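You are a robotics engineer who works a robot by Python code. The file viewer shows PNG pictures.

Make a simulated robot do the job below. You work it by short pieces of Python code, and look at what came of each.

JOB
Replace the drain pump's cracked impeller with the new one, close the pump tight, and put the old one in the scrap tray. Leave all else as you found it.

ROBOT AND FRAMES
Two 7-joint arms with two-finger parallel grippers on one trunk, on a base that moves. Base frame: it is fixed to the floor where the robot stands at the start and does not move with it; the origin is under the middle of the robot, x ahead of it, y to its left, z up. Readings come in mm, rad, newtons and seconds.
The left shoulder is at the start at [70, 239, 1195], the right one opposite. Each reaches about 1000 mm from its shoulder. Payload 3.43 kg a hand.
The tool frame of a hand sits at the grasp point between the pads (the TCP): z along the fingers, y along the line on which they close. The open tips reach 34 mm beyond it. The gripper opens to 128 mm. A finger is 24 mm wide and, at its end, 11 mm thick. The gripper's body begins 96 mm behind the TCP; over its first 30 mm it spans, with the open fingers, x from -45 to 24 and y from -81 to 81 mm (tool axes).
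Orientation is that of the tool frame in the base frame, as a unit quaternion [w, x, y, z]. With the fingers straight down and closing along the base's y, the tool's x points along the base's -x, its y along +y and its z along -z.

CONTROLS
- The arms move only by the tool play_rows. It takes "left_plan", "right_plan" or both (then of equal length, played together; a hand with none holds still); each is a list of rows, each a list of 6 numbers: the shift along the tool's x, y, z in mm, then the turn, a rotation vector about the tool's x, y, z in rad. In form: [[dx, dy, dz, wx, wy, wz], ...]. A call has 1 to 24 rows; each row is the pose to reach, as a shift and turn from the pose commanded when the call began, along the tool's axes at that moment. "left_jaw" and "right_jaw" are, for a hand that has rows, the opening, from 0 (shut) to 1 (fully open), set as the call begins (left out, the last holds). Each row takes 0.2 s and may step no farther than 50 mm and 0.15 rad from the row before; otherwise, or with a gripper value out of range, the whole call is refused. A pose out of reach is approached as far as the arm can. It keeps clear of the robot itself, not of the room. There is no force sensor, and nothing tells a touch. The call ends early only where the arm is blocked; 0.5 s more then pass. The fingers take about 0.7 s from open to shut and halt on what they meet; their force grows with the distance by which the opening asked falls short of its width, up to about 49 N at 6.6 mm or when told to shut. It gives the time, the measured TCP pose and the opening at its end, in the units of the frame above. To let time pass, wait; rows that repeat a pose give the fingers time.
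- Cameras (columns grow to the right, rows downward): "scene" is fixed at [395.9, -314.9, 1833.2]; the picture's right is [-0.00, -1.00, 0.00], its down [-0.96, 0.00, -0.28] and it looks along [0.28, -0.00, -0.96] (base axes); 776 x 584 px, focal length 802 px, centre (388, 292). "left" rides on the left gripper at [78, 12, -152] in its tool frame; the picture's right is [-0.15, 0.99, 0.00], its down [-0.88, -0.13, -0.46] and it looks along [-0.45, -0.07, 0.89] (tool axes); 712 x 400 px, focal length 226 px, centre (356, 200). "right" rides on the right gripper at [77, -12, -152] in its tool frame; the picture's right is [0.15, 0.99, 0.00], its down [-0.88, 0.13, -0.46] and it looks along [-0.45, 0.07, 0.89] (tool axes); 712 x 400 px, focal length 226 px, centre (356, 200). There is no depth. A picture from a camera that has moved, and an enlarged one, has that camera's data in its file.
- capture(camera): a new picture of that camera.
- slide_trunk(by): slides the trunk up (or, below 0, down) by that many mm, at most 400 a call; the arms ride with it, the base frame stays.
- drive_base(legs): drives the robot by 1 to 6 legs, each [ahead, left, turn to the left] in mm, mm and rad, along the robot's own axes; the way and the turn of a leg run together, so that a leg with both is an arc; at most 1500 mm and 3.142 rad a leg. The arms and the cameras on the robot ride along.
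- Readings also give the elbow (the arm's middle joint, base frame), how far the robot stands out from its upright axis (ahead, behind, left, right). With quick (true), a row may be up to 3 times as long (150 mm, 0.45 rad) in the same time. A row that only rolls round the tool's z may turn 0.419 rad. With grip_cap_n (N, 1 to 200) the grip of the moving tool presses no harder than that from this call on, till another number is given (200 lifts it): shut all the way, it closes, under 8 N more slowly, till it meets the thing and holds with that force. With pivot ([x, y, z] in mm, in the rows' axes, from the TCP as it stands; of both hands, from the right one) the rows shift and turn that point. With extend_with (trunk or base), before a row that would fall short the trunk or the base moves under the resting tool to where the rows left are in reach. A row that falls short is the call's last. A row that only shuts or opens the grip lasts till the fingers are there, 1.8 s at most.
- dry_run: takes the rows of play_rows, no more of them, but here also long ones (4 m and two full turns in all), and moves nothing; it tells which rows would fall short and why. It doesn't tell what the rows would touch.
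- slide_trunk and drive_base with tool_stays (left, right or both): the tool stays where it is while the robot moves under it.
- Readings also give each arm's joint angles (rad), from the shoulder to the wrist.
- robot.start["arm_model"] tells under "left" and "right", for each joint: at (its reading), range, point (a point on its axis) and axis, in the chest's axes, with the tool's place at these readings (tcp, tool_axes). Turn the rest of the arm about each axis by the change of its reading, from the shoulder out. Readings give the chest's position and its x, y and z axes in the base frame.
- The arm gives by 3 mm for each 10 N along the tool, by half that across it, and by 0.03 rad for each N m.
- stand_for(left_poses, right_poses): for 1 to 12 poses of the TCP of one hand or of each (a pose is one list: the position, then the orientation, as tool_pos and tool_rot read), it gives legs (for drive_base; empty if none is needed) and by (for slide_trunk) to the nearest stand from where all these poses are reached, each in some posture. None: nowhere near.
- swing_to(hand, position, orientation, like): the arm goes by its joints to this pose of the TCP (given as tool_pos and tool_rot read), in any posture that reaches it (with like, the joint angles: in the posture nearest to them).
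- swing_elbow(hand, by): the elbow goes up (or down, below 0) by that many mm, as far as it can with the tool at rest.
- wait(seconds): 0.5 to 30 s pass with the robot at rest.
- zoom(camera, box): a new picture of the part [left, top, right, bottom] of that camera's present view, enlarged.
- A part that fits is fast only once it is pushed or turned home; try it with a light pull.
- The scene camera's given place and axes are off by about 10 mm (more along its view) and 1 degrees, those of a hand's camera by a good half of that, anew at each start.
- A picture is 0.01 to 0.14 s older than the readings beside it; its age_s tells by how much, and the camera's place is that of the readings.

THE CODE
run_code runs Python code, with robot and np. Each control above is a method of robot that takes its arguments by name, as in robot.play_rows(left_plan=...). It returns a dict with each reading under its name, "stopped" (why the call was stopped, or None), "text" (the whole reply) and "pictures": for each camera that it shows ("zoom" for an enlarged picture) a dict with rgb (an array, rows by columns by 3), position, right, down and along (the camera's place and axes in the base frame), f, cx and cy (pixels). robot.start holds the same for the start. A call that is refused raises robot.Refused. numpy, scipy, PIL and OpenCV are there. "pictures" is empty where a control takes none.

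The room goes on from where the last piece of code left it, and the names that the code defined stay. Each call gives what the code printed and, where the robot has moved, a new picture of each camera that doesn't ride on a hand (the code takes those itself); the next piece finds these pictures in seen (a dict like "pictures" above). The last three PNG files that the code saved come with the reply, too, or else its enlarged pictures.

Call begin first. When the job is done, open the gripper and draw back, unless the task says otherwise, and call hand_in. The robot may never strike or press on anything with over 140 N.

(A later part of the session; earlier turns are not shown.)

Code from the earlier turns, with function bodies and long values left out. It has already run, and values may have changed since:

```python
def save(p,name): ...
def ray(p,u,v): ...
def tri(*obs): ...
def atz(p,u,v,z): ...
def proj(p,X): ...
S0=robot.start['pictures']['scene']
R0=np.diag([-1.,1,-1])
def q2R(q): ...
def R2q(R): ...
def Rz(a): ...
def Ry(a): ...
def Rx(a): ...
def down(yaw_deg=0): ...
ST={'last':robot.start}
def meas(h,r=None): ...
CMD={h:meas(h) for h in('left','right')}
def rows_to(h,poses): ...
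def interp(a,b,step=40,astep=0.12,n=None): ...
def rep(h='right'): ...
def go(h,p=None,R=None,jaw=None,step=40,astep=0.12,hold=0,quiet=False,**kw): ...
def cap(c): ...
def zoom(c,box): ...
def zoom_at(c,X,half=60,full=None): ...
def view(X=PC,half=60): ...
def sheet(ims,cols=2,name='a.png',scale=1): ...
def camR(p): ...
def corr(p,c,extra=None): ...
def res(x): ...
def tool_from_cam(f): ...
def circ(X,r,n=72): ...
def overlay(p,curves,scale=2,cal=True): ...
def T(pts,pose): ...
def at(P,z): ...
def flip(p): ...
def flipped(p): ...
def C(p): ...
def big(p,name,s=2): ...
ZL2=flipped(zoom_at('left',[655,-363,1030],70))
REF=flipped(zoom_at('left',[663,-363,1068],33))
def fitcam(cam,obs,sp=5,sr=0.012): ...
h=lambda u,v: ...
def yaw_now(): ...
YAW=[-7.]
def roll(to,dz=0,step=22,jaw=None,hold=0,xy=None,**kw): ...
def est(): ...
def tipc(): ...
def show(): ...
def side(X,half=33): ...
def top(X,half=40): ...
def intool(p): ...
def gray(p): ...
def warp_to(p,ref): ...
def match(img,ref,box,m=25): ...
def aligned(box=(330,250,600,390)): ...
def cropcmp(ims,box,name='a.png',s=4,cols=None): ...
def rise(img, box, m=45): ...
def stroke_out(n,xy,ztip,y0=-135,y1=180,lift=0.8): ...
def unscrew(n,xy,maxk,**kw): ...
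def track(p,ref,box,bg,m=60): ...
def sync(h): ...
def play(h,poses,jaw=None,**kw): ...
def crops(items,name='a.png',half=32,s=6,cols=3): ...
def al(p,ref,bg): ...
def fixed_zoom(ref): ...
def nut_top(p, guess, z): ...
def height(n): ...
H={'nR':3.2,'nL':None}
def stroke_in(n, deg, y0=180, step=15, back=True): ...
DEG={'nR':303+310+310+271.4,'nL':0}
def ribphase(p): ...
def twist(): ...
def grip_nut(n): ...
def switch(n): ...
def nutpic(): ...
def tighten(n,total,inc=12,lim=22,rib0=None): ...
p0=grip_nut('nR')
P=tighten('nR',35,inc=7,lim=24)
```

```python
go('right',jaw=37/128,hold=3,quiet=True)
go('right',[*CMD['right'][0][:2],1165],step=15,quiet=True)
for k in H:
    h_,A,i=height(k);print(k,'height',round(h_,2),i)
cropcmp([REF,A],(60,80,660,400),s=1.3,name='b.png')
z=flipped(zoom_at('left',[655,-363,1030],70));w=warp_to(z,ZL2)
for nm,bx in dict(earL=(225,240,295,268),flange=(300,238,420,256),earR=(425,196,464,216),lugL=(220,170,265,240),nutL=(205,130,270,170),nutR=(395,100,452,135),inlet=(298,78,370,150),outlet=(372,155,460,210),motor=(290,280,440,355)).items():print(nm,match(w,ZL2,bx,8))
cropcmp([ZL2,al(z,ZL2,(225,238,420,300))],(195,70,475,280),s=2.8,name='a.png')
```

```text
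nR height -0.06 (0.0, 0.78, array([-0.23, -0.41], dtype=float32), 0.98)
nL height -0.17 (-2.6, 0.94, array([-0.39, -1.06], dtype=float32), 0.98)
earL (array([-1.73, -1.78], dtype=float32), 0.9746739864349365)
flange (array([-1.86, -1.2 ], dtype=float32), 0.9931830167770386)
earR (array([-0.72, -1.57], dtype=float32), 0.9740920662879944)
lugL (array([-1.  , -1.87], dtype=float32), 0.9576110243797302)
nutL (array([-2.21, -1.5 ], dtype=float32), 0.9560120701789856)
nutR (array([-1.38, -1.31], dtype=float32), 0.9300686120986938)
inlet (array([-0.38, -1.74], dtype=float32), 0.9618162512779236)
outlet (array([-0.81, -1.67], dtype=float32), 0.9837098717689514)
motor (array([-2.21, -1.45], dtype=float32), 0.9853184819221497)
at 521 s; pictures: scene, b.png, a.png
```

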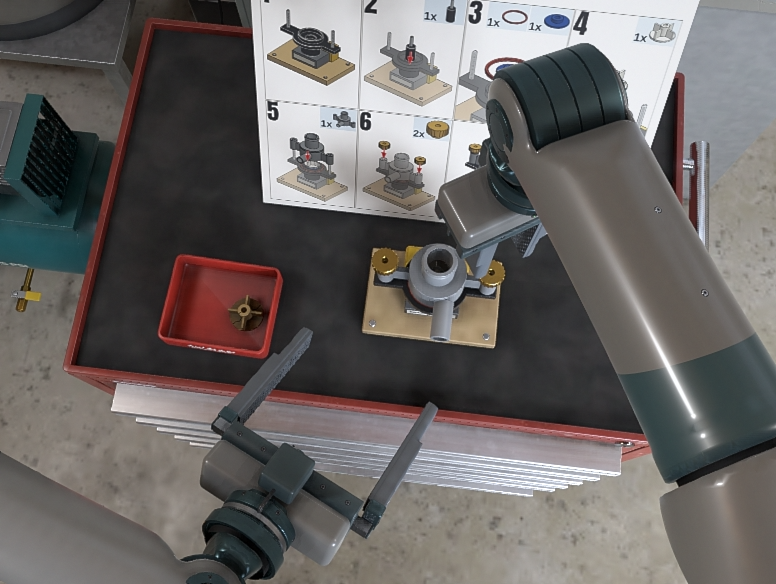

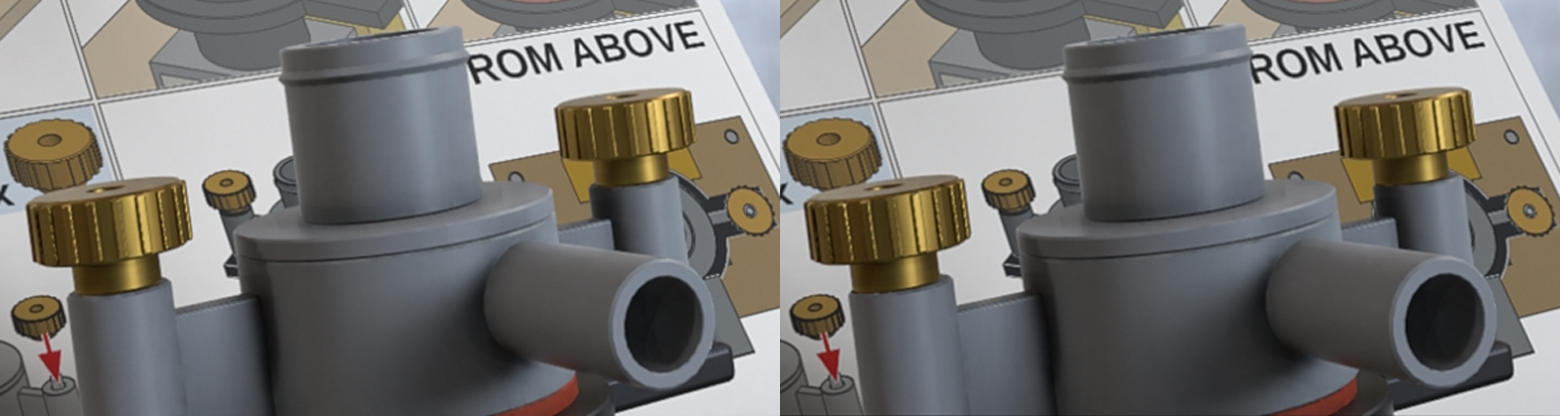

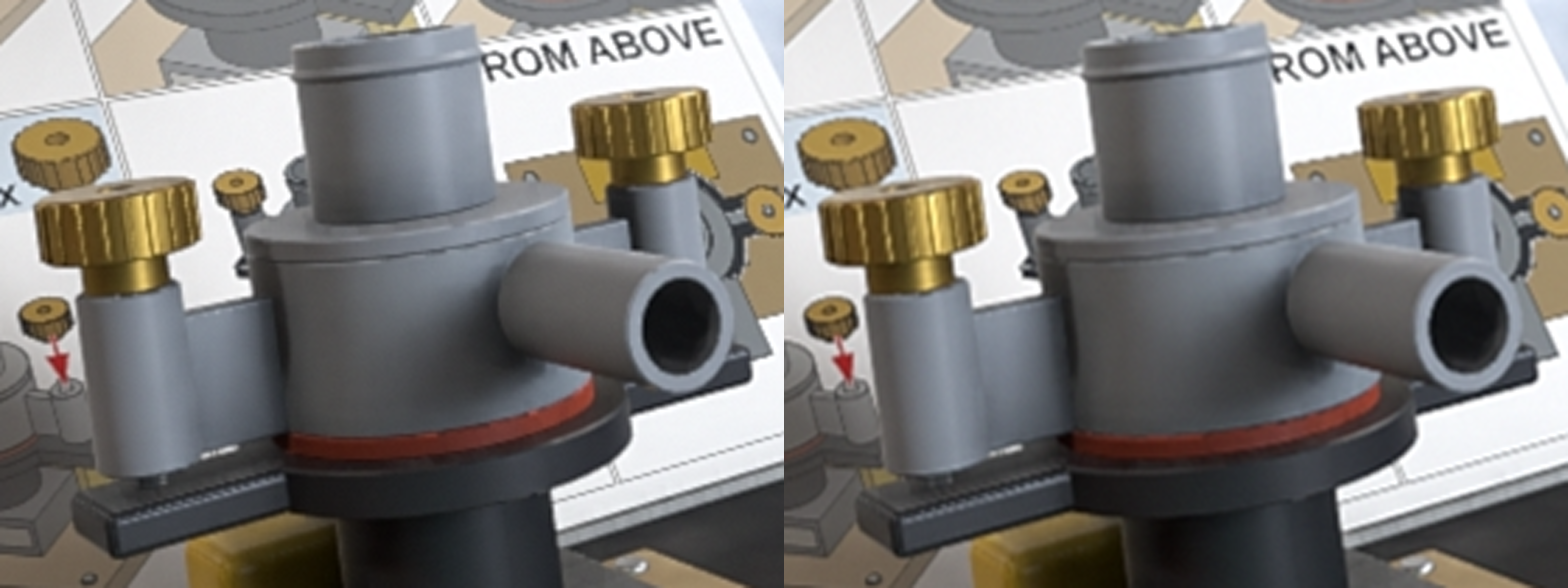

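```python
def snug(n,maxdeg=56):
    p=grip_nut(n);prev=ribphase(p)[0];moved=0;stall=0
    for k in range(int(maxdeg/7)):
        r=roll(YAW[0]-7,step=3.5,hold=1);p=nutpic();tw=twist();rb=ribphase(p);sl=(prev-rb[0]+5)%18-5;prev=rb[0];moved+=7-sl
        print(n,'twist',tw,'slip',round(sl,1),'moved',round(moved,1),'q',rb[1],'gap',ST['last']['right_finger_gap'])
        stall=stall+1 if sl>4.5 else 0
        if stall>=2 or tw>28 or r['stopped']:break
    DEG[n]+=moved;return p
H={'nR':0,'nL':0}
switch('nL');pa=snug('nL')
switch('nR');pb=snug('nR')
sheet([pa,pb],name='a.png')
```

```text
nR height 0.01 (0.2, 0.78, array([0.12, 0.01], dtype=float32), 0.98)
nL height -0.02 (-3.2, 0.93, array([-0.56, -0.86], dtype=float32), 0.98)
start twist 5.0 rib (3.6, 3077, (np.float64(0.5), np.float64(0.0)))
nL twist 15.2 slip 5.4 moved 1.6 q 3316 gap 24.8
nL twist 13.9 slip 6.5 moved 2.1 q 2745 gap 24.7
nR height 0.03 (0.1, 0.77, array([-0.25, -0.44], dtype=float32), 0.98)
nL height -0.04 (-2.4, 0.87, array([-0.11, -0.89], dtype=float32), 0.98)
start twist 2.2 rib (-6.2, 2592, (np.float64(-0.75), np.float64(0.0)))
nR twist 20.5 slip 3.7 moved 3.3 q 2756 gap 24.0
nR twist 19.3 slip 0.3 moved 10.0 q 2514 gap 24.0
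nR twist 25.0 slip 0.6 moved 16.4 q 2998 gap 24.4
nR twist 18.8 slip 0.6 moved 22.8 q 2911 gap 24.4
nR twist 15.2 slip 5.6 moved 24.2 q 2870 gap 24.9
nR twist 13.1 slip 6.2 moved 25.0 q 3233 gap 25.0
at 544 s; pictures: scene, a.png
```

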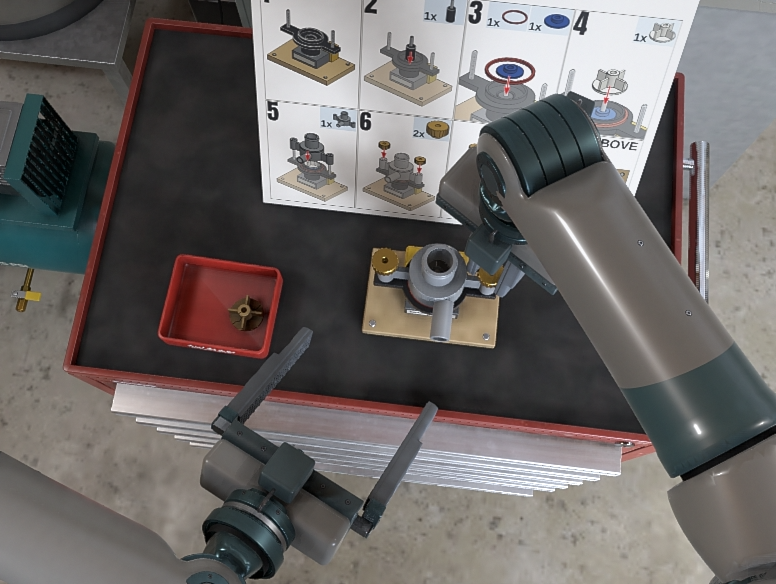

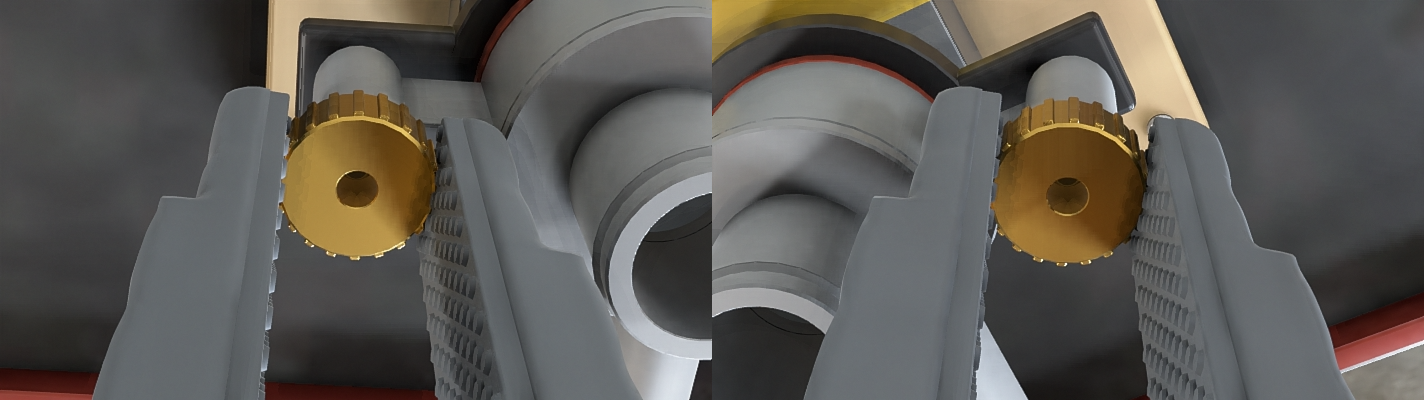

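```python
def snug2(n,steps=8):
    p=grip_nut(n);prev=ribphase(p)[0];moved=0
    for k in range(steps):
        r=roll(YAW[0]-7,step=3.5,hold=1);p=nutpic();tw=twist();rb=ribphase(p);sl=(prev-rb[0]+5)%18-5;prev=rb[0];moved+=7-sl
        print(n,'twist',tw,'slip',round(sl,1),'moved',round(moved,1),'q',rb[1],'gap',ST['last']['right_finger_gap'])
        if moved>25 or tw>28 or r['stopped']:break
    DEG[n]+=moved;return p
switch('nL');pa=snug2('nL');print(DEG)
```

```text
nR height -0.02 (0.3, 0.95, array([ 0.11, -0.57], dtype=float32), 0.98)
nL height 0.03 (-1.8, 0.88, array([-0.53, -0.9 ], dtype=float32), 0.98)
start twist 1.8 rib (4.6, 2542, (np.float64(-0.5), np.float64(0.0)))
nL twist 13.8 slip 5.6 moved 1.4 q 2887 gap 24.7
nL twist 14.4 slip 6.2 moved 2.2 q 2733 gap 24.7
nL twist 4.8 slip 7.4 moved 1.8 q 3367 gap 24.3
nL twist 14.8 slip 5.8 moved 3.0 q 3095 gap 24.3
nL twist 17.5 slip 5.7 moved 4.3 q 3192 gap 24.8
nL twist 14.9 slip 6.4 moved 4.9 q 2846 gap 24.6
nL twist 14.3 slip 6.6 moved 5.3 q 3740 gap 24.5
nL twist 11.9 slip 7.0 moved 5.3 q 3846 gap 23.9
{'nR': 1599.4, 'nL': 1595.3999999999999}
at 559 s; pictures: scene, 1056_zoom.png, 1059_zoom.png, 1062_zoom.png
```

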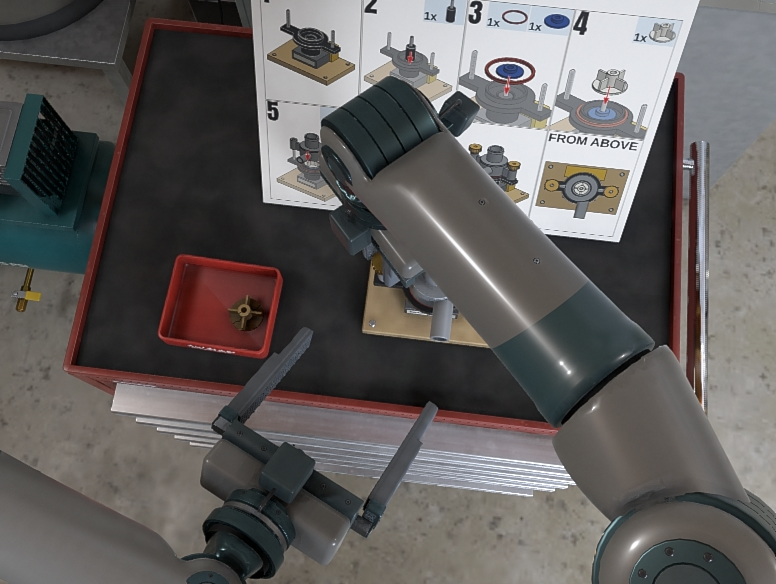

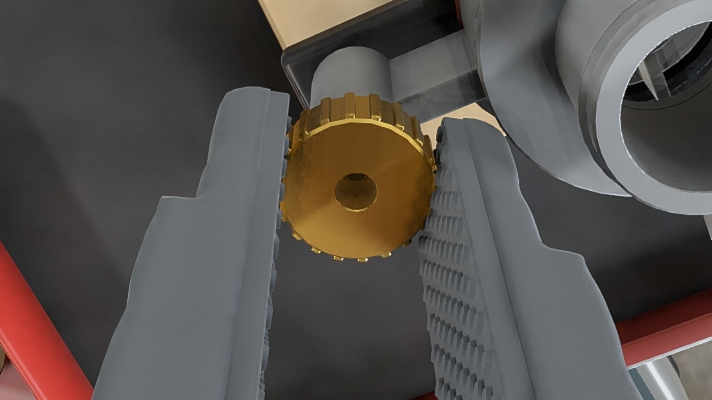

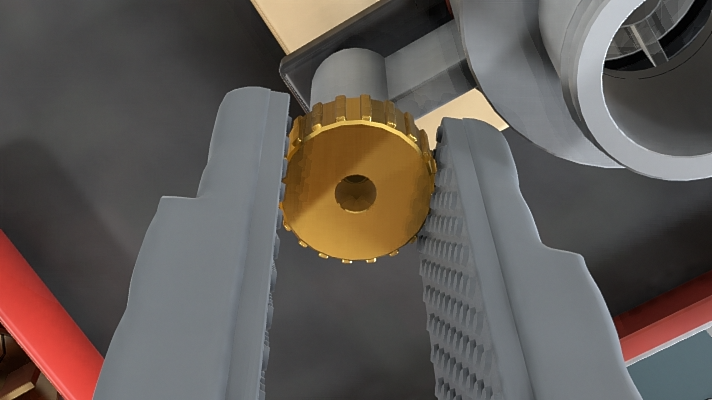

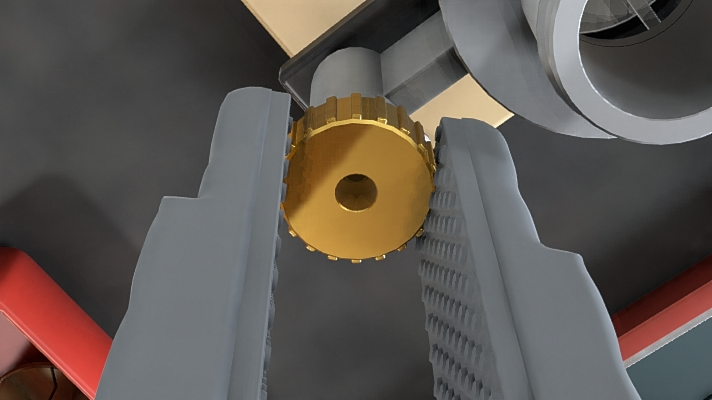

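```python
go('right',jaw=37/128,hold=3,quiet=True)
go('right',[*CMD['right'][0][:2],1165],step=15,quiet=True)
go('right',[664,-363,1170],quiet=True)
roll(-7,step=23)
go('right',[738,-361,1160],jaw=1.0,quiet=True)
a=top([664,-363,1075],50)
go('right',[600,-480,1225],quiet=True);go('right',[479,-552,1225],down(0),quiet=True)
z=flipped(zoom_at('left',[655,-363,1030],70))
for k in H:
    h_,A,i=height(k);print(k,'height',round(h_,2))
sheet([a,z],name='a.png')
go('left',[500,-190,1130],quiet=True);go('left',[520,-37,1228],R0)
robot.wait(seconds=2)
save(zoom('scene',[140,200,660,420]),'b.png')
fs=cap('scene')
for nm,bx in dict(tray=(158,252,225,345),board=(270,20,600,200),plate=(362,305,500,350),cart=(62,330,110,375)).items():print(nm,match(fs,S0,bx,10))
```

```text
nR height 0.05
nL height 0.03
left t 573.0 pos [ 519.5  -37.6 1227.8] err [-0.5 -0.6 -0.2] rerr(mrad) [ 2. -4. -0.] gap 127.9 j [ 2.02  0.19 -1.43  1.58 -1.13  1.77 -1.67]
tray (array([ 0.03, -0.08], dtype=float32), 0.9917446374893188)
board (array([ 0., -0.], dtype=float32), 0.9991664290428162)
plate (array([0.01, 0.05], dtype=float32), 0.9946416616439819)
cart (array([-0.78,  3.98], dtype=float32), 0.9450471997261047)
at 575 s; pictures: scene, a.png, b.png
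```

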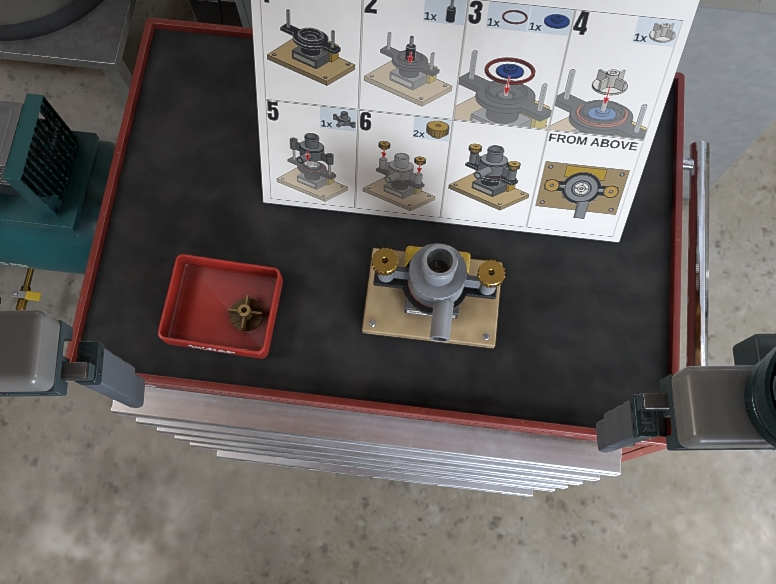

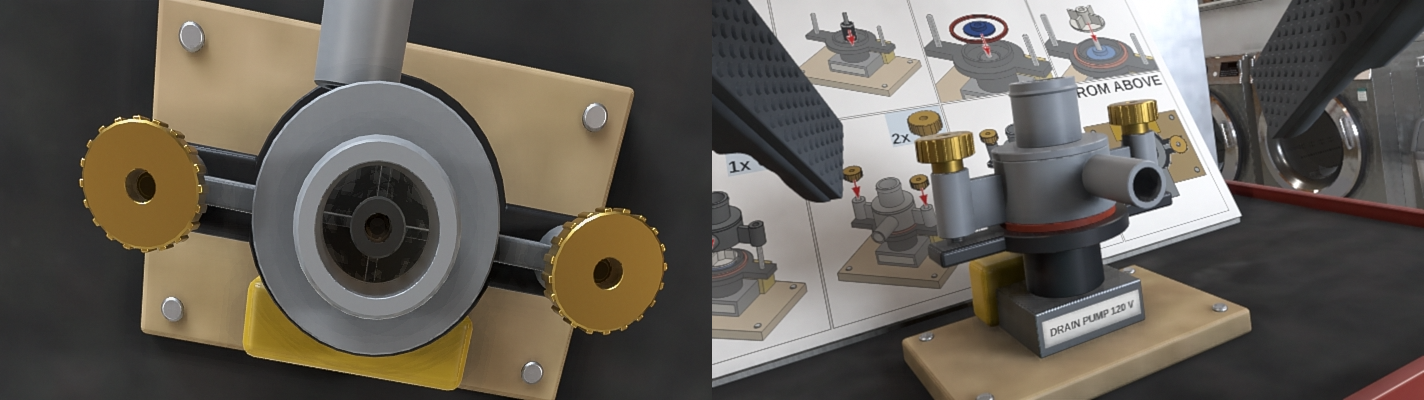

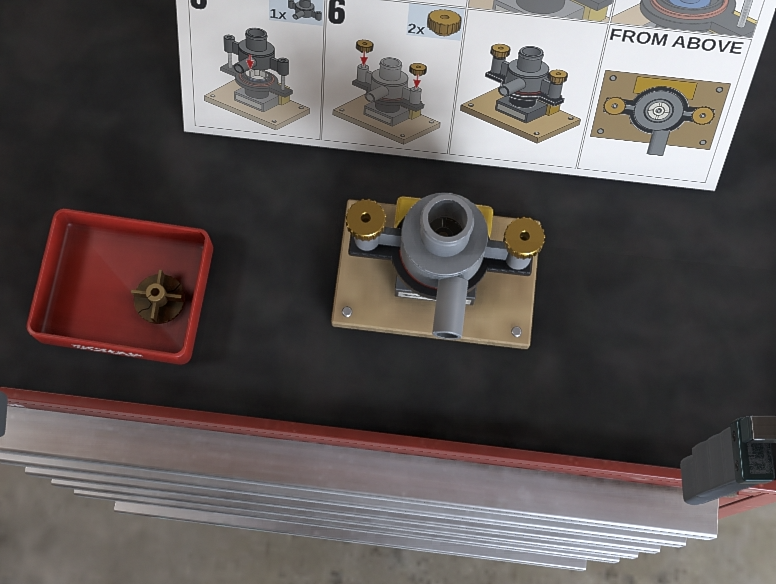

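Request:
hand_in()

```text
Handed in.
```

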